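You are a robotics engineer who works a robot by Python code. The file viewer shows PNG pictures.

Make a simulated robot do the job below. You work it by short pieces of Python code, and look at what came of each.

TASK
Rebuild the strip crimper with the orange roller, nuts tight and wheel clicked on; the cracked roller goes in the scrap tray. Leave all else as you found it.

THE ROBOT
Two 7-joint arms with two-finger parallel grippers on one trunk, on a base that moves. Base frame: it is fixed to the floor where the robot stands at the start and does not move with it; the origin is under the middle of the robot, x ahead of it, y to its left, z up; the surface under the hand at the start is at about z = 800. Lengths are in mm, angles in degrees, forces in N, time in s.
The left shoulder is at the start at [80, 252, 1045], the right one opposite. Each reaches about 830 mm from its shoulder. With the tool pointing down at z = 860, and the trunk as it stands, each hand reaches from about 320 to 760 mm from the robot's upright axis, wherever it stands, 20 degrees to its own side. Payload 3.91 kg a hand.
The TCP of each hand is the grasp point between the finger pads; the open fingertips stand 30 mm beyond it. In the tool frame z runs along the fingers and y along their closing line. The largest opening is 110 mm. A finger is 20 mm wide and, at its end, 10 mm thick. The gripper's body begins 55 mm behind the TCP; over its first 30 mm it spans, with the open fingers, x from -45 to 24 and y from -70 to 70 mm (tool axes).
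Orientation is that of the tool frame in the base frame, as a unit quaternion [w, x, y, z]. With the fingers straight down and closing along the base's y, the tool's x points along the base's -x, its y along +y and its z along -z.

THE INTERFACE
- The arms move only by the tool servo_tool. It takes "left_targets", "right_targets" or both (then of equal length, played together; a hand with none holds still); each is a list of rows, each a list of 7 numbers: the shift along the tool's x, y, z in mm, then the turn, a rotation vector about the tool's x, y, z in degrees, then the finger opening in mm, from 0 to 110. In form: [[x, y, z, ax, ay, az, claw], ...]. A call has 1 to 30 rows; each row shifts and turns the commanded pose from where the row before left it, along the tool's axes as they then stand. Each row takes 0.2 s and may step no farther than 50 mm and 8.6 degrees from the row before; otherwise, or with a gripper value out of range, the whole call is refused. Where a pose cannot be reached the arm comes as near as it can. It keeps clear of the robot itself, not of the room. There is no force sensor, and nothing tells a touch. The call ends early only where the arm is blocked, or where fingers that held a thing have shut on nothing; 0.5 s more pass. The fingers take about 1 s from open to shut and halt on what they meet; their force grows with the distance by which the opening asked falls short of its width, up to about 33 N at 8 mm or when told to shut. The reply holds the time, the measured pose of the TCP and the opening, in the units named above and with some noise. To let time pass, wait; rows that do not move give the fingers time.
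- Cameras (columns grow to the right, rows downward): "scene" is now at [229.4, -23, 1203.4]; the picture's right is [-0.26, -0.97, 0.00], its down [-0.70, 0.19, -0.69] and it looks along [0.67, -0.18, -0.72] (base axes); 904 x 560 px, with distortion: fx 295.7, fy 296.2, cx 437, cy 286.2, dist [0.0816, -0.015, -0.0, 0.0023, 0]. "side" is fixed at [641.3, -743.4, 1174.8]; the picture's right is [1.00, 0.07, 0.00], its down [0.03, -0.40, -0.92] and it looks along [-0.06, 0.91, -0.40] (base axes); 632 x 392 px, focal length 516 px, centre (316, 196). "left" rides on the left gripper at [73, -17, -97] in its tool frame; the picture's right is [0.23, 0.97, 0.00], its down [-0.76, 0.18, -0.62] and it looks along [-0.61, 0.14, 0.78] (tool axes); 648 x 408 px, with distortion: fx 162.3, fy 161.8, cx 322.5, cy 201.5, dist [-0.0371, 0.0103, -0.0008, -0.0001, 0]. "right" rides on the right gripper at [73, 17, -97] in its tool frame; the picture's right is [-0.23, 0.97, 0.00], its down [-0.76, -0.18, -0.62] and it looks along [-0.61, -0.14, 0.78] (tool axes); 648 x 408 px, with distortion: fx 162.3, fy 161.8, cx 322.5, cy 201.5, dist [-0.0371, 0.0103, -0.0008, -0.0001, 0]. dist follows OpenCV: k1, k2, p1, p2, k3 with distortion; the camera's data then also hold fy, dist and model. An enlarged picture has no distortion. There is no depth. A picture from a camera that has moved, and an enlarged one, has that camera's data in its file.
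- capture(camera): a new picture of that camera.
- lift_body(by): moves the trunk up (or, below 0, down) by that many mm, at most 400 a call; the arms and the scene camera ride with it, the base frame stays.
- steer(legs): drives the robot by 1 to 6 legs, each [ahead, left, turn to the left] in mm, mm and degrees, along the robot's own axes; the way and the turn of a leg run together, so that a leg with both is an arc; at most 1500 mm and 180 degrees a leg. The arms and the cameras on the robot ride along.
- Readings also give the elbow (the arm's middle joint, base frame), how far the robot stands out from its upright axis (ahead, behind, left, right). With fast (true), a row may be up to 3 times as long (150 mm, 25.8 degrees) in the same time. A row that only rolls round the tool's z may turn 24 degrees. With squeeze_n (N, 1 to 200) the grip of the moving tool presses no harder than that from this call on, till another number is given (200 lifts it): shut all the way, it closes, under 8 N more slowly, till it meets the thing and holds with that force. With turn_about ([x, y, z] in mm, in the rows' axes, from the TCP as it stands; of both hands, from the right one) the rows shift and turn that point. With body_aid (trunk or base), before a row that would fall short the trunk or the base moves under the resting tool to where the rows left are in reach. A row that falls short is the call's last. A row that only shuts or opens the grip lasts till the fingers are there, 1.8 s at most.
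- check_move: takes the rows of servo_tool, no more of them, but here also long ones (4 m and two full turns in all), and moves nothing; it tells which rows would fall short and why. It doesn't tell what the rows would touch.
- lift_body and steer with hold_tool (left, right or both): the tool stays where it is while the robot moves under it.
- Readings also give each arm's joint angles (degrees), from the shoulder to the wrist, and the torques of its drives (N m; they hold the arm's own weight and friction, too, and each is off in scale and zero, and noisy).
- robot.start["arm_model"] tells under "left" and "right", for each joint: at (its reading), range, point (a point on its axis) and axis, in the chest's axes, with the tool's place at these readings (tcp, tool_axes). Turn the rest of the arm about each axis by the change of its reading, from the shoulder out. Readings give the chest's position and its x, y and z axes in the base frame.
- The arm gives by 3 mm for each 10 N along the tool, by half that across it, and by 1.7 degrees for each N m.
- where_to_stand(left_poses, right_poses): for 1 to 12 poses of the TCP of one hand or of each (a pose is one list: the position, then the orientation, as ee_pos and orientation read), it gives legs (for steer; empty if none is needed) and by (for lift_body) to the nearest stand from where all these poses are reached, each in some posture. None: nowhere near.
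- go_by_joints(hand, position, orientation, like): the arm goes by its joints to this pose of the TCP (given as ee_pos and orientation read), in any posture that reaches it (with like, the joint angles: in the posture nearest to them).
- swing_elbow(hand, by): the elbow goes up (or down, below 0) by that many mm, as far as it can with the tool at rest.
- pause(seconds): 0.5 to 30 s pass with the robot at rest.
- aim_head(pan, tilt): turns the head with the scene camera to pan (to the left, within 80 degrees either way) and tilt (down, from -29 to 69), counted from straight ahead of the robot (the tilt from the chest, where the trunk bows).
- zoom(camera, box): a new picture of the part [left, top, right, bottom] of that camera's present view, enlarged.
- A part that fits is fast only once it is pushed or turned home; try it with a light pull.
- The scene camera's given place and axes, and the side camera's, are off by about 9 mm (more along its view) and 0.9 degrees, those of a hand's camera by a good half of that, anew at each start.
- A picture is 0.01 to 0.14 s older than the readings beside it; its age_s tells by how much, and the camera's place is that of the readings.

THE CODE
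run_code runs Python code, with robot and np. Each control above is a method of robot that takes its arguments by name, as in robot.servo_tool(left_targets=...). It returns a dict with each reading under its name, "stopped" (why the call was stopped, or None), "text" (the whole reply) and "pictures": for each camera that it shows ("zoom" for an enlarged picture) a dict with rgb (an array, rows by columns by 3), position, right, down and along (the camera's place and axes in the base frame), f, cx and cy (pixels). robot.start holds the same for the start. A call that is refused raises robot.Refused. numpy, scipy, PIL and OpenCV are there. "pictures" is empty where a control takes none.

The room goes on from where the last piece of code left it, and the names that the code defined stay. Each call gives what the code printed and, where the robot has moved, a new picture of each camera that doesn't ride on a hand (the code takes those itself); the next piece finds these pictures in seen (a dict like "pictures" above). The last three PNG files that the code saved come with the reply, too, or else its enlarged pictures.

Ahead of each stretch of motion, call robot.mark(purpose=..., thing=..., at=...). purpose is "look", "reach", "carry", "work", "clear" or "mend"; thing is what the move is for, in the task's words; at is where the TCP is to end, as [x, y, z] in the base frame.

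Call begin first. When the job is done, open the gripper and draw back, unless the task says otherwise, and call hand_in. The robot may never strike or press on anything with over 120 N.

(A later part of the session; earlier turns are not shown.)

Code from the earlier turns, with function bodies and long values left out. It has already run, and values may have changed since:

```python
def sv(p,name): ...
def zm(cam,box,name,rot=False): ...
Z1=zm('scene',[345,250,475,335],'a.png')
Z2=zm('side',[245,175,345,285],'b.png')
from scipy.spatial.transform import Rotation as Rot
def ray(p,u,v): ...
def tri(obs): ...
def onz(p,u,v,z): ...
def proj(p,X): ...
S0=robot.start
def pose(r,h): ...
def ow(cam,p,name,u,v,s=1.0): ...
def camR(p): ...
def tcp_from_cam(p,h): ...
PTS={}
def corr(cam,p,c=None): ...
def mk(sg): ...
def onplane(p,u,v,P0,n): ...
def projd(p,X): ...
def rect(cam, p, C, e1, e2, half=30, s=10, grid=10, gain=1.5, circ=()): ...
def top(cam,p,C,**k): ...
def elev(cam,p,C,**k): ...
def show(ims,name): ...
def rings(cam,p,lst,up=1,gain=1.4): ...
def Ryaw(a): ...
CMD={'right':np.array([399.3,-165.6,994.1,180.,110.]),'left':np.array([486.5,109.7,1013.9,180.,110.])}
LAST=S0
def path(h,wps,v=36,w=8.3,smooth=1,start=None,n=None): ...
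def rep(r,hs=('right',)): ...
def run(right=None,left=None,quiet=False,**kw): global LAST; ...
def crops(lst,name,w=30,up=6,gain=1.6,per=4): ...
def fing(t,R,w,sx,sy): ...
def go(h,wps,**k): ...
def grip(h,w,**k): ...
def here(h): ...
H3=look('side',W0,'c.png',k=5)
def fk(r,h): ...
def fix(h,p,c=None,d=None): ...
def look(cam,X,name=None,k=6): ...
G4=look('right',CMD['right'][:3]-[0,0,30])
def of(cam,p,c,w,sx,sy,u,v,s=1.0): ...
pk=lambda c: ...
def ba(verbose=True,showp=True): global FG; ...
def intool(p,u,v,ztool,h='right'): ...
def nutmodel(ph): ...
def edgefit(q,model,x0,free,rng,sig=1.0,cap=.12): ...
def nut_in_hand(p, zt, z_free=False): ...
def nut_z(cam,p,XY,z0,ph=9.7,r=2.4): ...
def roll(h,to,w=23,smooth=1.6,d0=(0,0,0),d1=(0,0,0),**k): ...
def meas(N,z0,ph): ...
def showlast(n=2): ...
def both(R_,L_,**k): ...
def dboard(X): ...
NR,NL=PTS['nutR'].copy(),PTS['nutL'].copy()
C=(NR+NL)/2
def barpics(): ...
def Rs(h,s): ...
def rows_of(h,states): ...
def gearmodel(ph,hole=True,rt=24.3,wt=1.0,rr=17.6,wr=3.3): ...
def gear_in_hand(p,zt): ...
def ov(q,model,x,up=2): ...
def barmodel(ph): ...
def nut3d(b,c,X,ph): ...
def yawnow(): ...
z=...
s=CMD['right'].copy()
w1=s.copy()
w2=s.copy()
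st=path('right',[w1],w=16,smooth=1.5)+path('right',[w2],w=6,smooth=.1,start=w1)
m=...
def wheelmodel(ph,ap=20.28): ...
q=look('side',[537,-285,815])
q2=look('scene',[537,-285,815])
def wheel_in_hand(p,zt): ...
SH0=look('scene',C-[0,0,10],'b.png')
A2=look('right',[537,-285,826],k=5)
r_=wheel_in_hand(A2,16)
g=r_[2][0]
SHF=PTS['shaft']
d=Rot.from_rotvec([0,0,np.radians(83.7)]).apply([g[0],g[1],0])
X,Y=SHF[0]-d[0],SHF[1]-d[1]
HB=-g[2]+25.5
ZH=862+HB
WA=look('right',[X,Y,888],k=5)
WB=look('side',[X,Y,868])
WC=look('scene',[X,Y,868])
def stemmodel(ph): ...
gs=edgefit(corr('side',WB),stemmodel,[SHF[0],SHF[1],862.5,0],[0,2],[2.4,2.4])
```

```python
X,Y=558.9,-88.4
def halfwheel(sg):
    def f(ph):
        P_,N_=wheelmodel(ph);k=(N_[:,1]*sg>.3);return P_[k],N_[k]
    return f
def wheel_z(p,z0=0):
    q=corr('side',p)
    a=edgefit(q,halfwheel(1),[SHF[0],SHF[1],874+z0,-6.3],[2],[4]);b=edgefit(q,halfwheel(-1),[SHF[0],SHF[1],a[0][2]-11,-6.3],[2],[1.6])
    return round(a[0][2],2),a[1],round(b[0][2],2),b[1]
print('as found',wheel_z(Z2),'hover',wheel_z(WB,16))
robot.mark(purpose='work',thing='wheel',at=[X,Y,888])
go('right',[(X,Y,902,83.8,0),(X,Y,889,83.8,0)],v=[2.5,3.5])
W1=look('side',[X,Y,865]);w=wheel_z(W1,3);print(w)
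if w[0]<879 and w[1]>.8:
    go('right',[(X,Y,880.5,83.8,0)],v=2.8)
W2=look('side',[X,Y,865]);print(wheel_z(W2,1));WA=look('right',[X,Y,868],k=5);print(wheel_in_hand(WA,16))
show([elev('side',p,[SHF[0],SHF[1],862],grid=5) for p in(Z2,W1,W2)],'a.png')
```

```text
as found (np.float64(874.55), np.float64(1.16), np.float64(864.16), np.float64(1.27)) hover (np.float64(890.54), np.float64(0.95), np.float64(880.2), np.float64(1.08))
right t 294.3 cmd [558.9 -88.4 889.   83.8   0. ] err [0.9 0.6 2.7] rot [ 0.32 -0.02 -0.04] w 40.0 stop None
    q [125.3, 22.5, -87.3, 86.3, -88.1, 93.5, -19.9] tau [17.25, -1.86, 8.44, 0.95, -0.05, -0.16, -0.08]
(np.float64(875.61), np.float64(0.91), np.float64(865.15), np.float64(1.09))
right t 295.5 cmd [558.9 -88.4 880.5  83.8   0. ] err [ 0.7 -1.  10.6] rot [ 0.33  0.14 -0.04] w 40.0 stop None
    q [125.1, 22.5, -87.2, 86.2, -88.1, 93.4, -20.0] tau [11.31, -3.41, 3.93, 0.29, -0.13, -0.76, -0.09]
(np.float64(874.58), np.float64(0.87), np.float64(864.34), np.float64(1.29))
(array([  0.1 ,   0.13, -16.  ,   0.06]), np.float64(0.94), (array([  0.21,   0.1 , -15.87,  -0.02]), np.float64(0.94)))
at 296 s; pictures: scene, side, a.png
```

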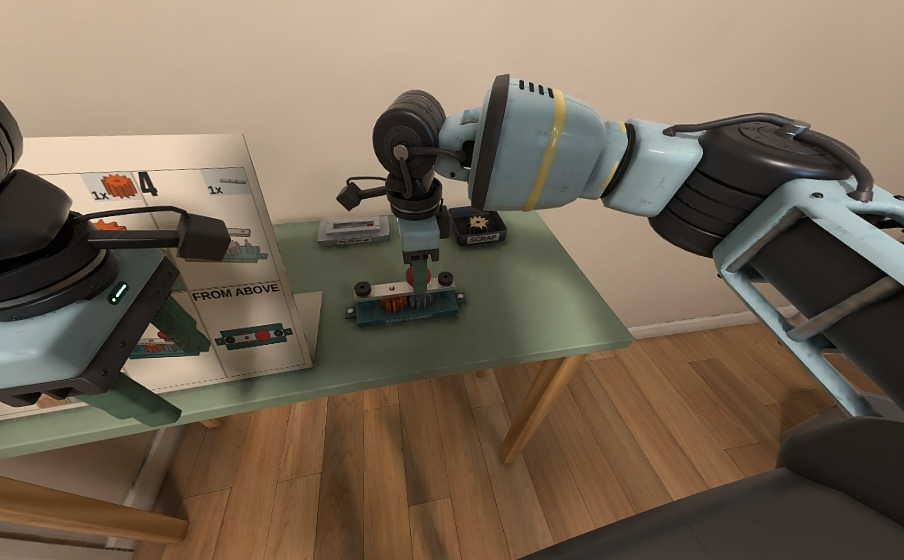

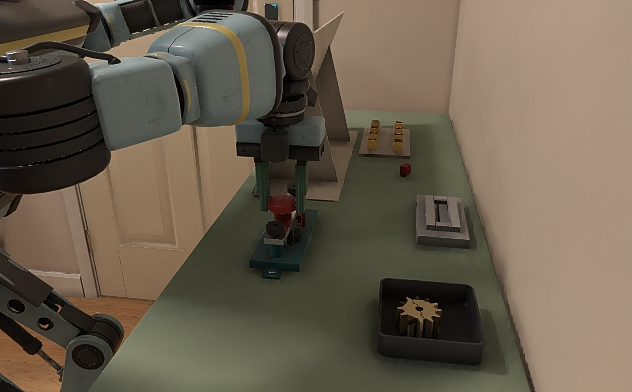

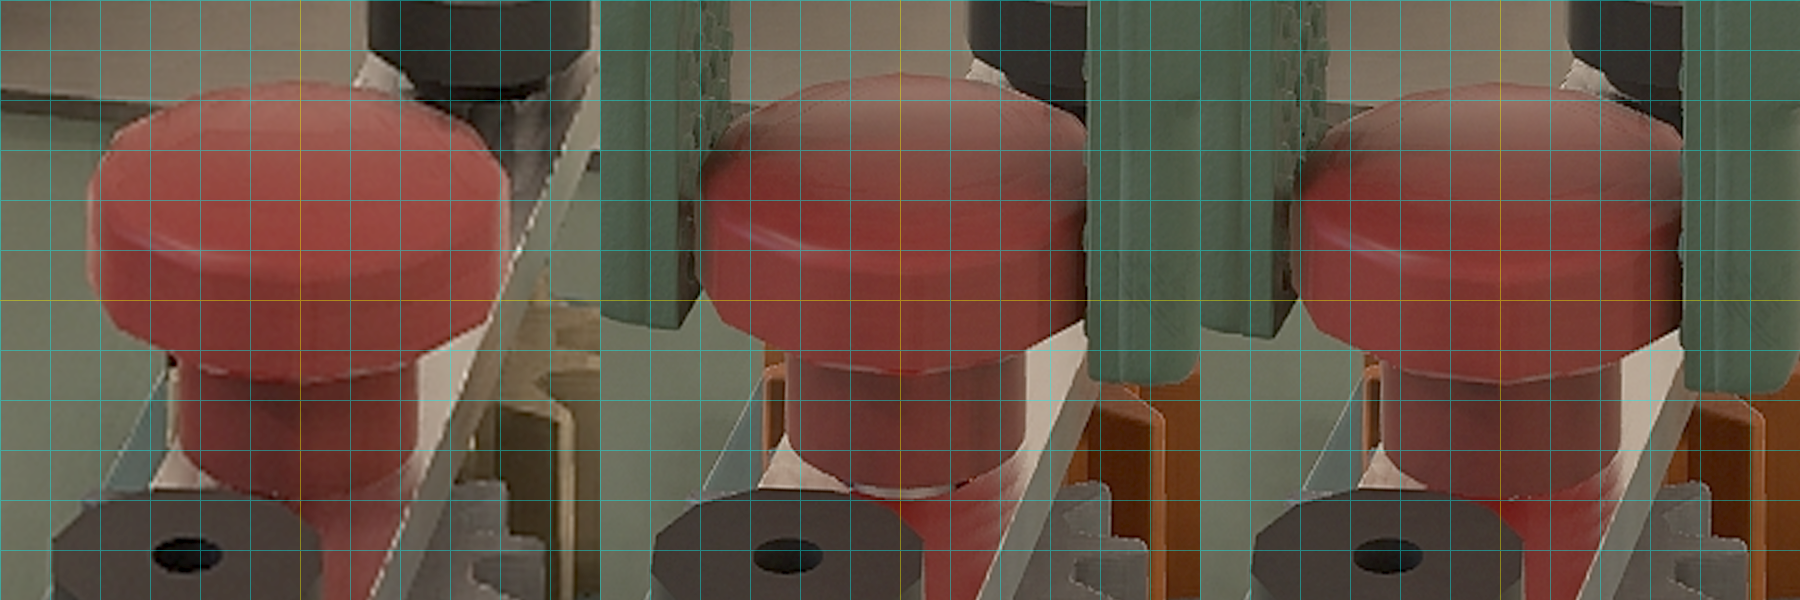

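```python
G0=look('scene',[X,Y,840])
go('right',[(X,Y,888,83.8,0),(X,Y,891.6,83.8,0)],v=[3.5,1.2])
W3=look('side',[X,Y,865]);print(wheel_z(W3,1));WA=look('right',[X,Y,868],k=5);print(wheel_in_hand(WA,16));G1=look('scene',[X,Y,840])
show([elev('side',p,[SHF[0]+5,SHF[1],850],grid=5,half=40,s=8) for p in(W2,W3)],'a.png')
show([elev('scene',p,T2_,half=25,grid=5) for p,T2_ in((G0,[SHF[0]-22.7,SHF[1]+8.3,830]),(G1,[SHF[0]-22.7,SHF[1]+8.3,830]))],'b.png')
```

```text
right t 297.0 cmd [558.9 -88.4 891.6  83.8   0. ] err [-1.   0.   0.7] rot [0.25 0.07 0.04] w 40.0 stop None
    q [125.3, 22.6, -87.2, 86.5, -88.0, 93.6, -19.8] tau [18.49, -2.4, 10.57, -0.6, 0.03, -0.23, -0.07]
(np.float64(875.37), np.float64(0.86), np.float64(865.21), np.float64(1.24))
(array([  0.18,   0.14, -16.  ,   0.15]), np.float64(0.94), (array([  0.44,   0.1 , -15.65,  -0.14]), np.float64(0.95)))
at 297 s; pictures: scene, side, a.png, b.png
```

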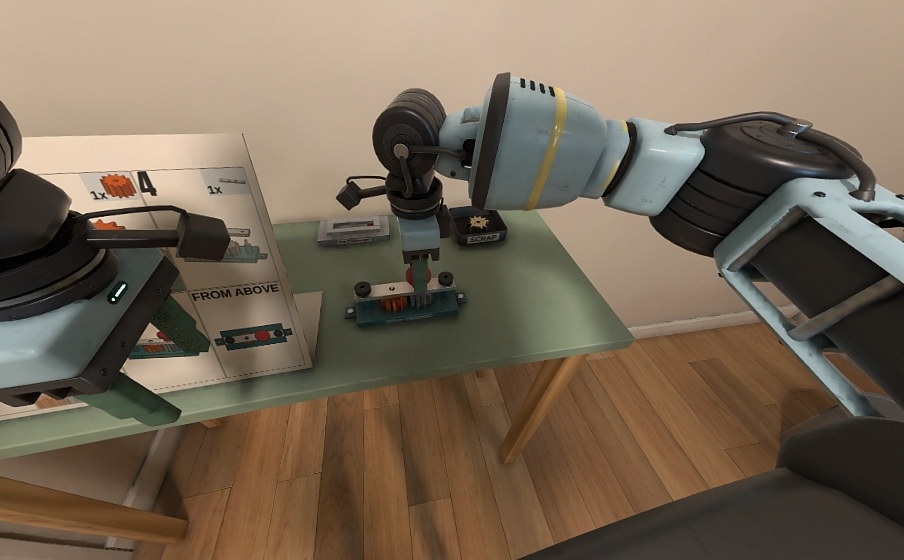

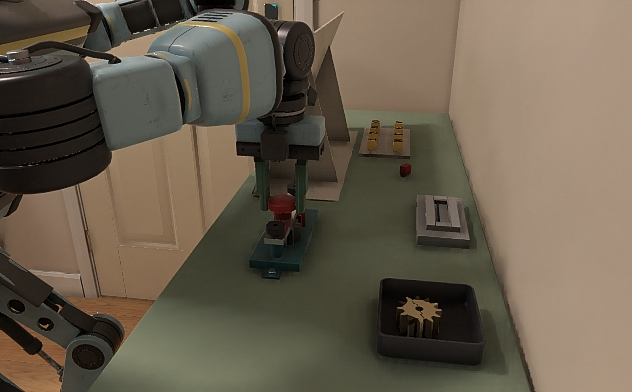

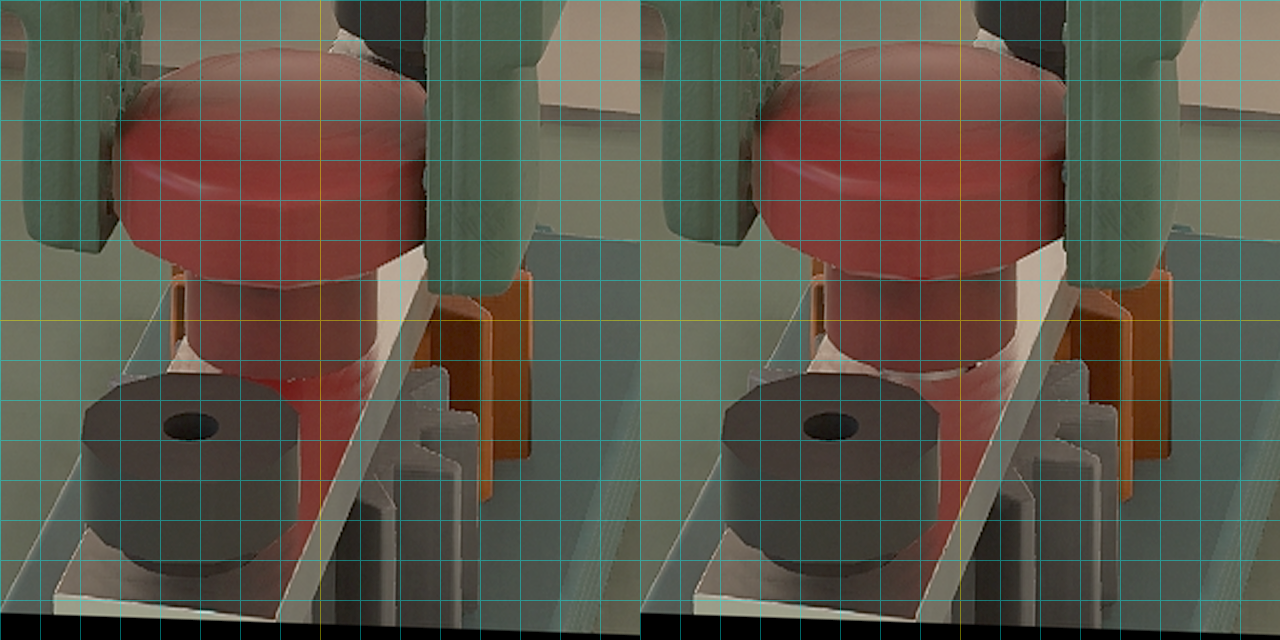

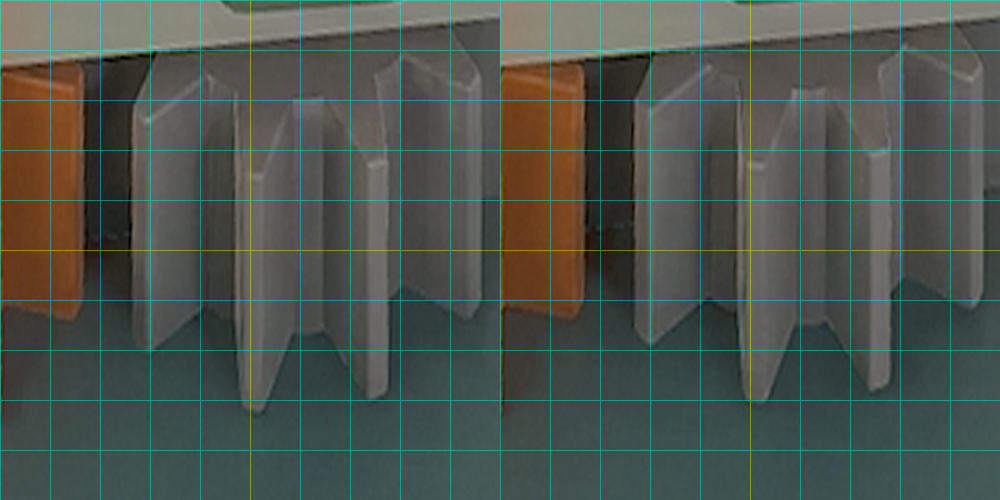

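```python
robot.mark(purpose='clear',thing='wheel',at=[450,-250,985])
run(right=[np.array([X,Y,889.3,83.8,0.])],quiet=True)
grip('right',62,quiet=True)
go('right',[(X,Y,925,83.8,70),(535,-125,960,90,90),(450,-250,985,115,110)],v=[16,30,36])
K1=look('scene',C-[0,0,10],'a.png');K2=look('side',[X,Y,850],k=4.5);K3=look('side',[741,-262,815],k=3.5)
show([K2['rgb'],K3['rgb']],'b.png')
print('wheel',wheel_z(look('side',[X,Y,865])),'as found',wheel_z(Z2))
for N in(NR,NL): print('nut',edgefit(corr('scene',K1),nutmodel,[*N,12],[2,3],[.8,15]),nut_z('side',look('side',N),N,859.5,10))
now=robot.capture(camera='side')['pictures']['side']['rgb'];was=S0['pictures']['side']['rgb']
show([now,np.clip(np.abs(now.astype(int)-was)*3,0,255).astype(np.uint8)],'c.png')
```

```text
right t 300.4 cmd [ 450. -250.  985.  115.  110.] err [-0.2  0.   1.9] rot [-0.19  0.12  0.  ] w 109.1 stop None
    q [132.5, 53.6, -77.5, 115.5, -76.0, 105.6, -50.7] tau [13.17, -3.55, 8.4, -1.02, 0.11, -0.07, 0.01]
wheel (np.float64(874.37), np.float64(1.12), np.float64(864.2), np.float64(1.17)) as found (np.float64(874.55), np.float64(1.16), np.float64(864.16), np.float64(1.27))
nut (array([ 554.67, -134.17,  859.61,    5.69]), np.float64(1.56)) (array([ 554.67, -134.17,  859.34,   10.  ]), np.float64(1.29))
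nut (array([567.3 ,   1.04, 859.57,  17.15]), np.float64(1.49)) (array([567.3 ,   1.04, 859.56,  10.  ]), np.float64(1.46))
at 300 s; pictures: scene, side, a.png, b.png, c.png
```

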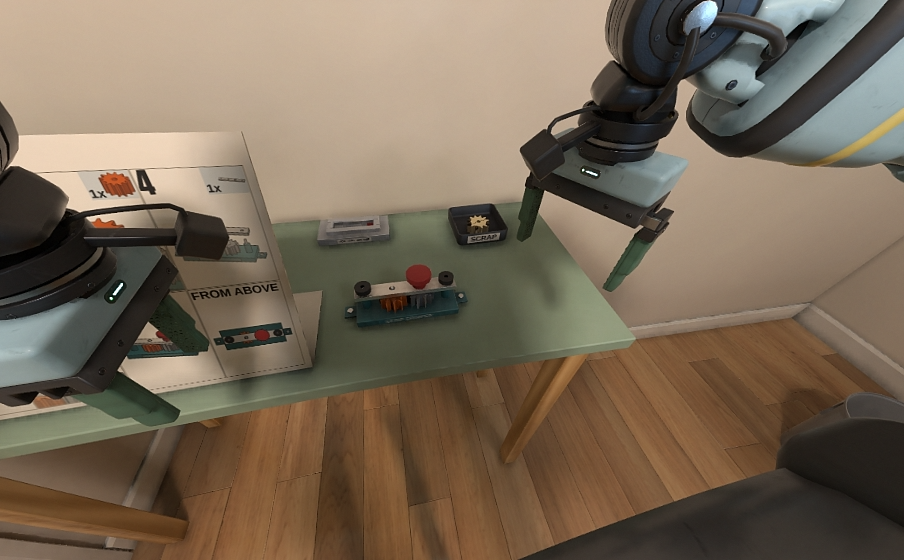

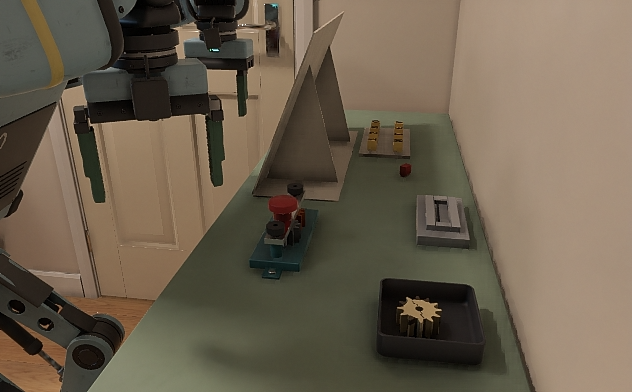

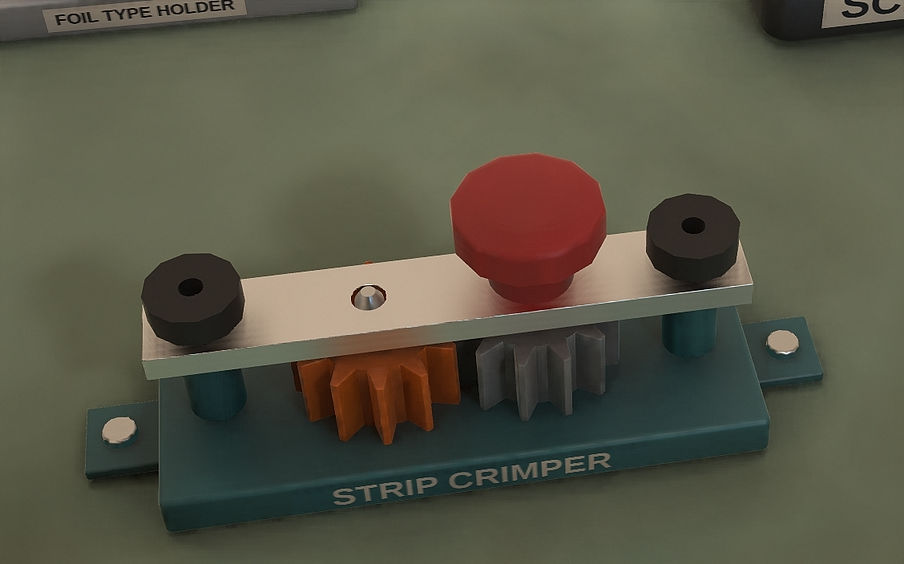

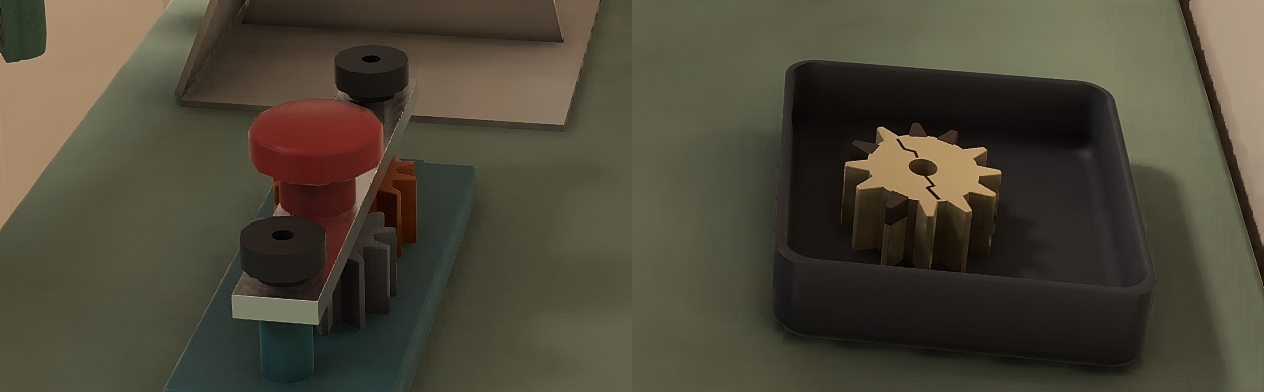

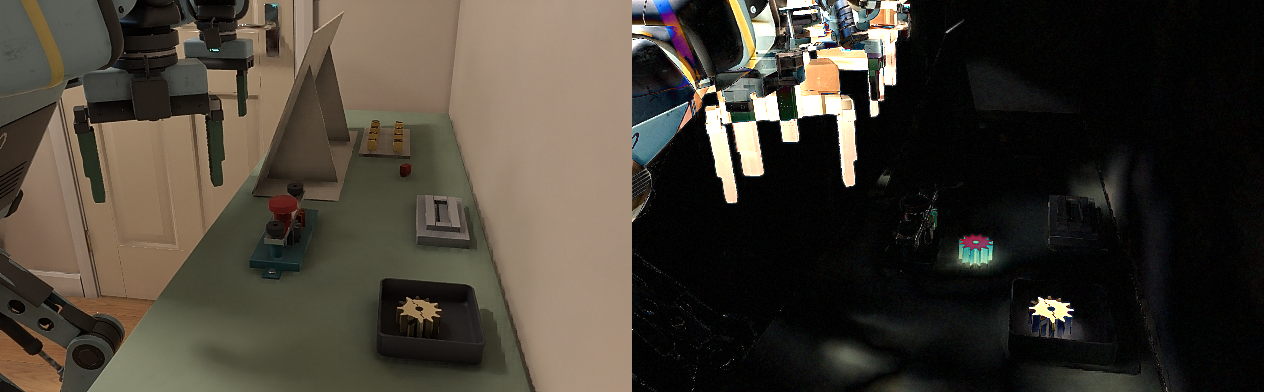

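Request:
hand_in()

```text
Handed in.
```

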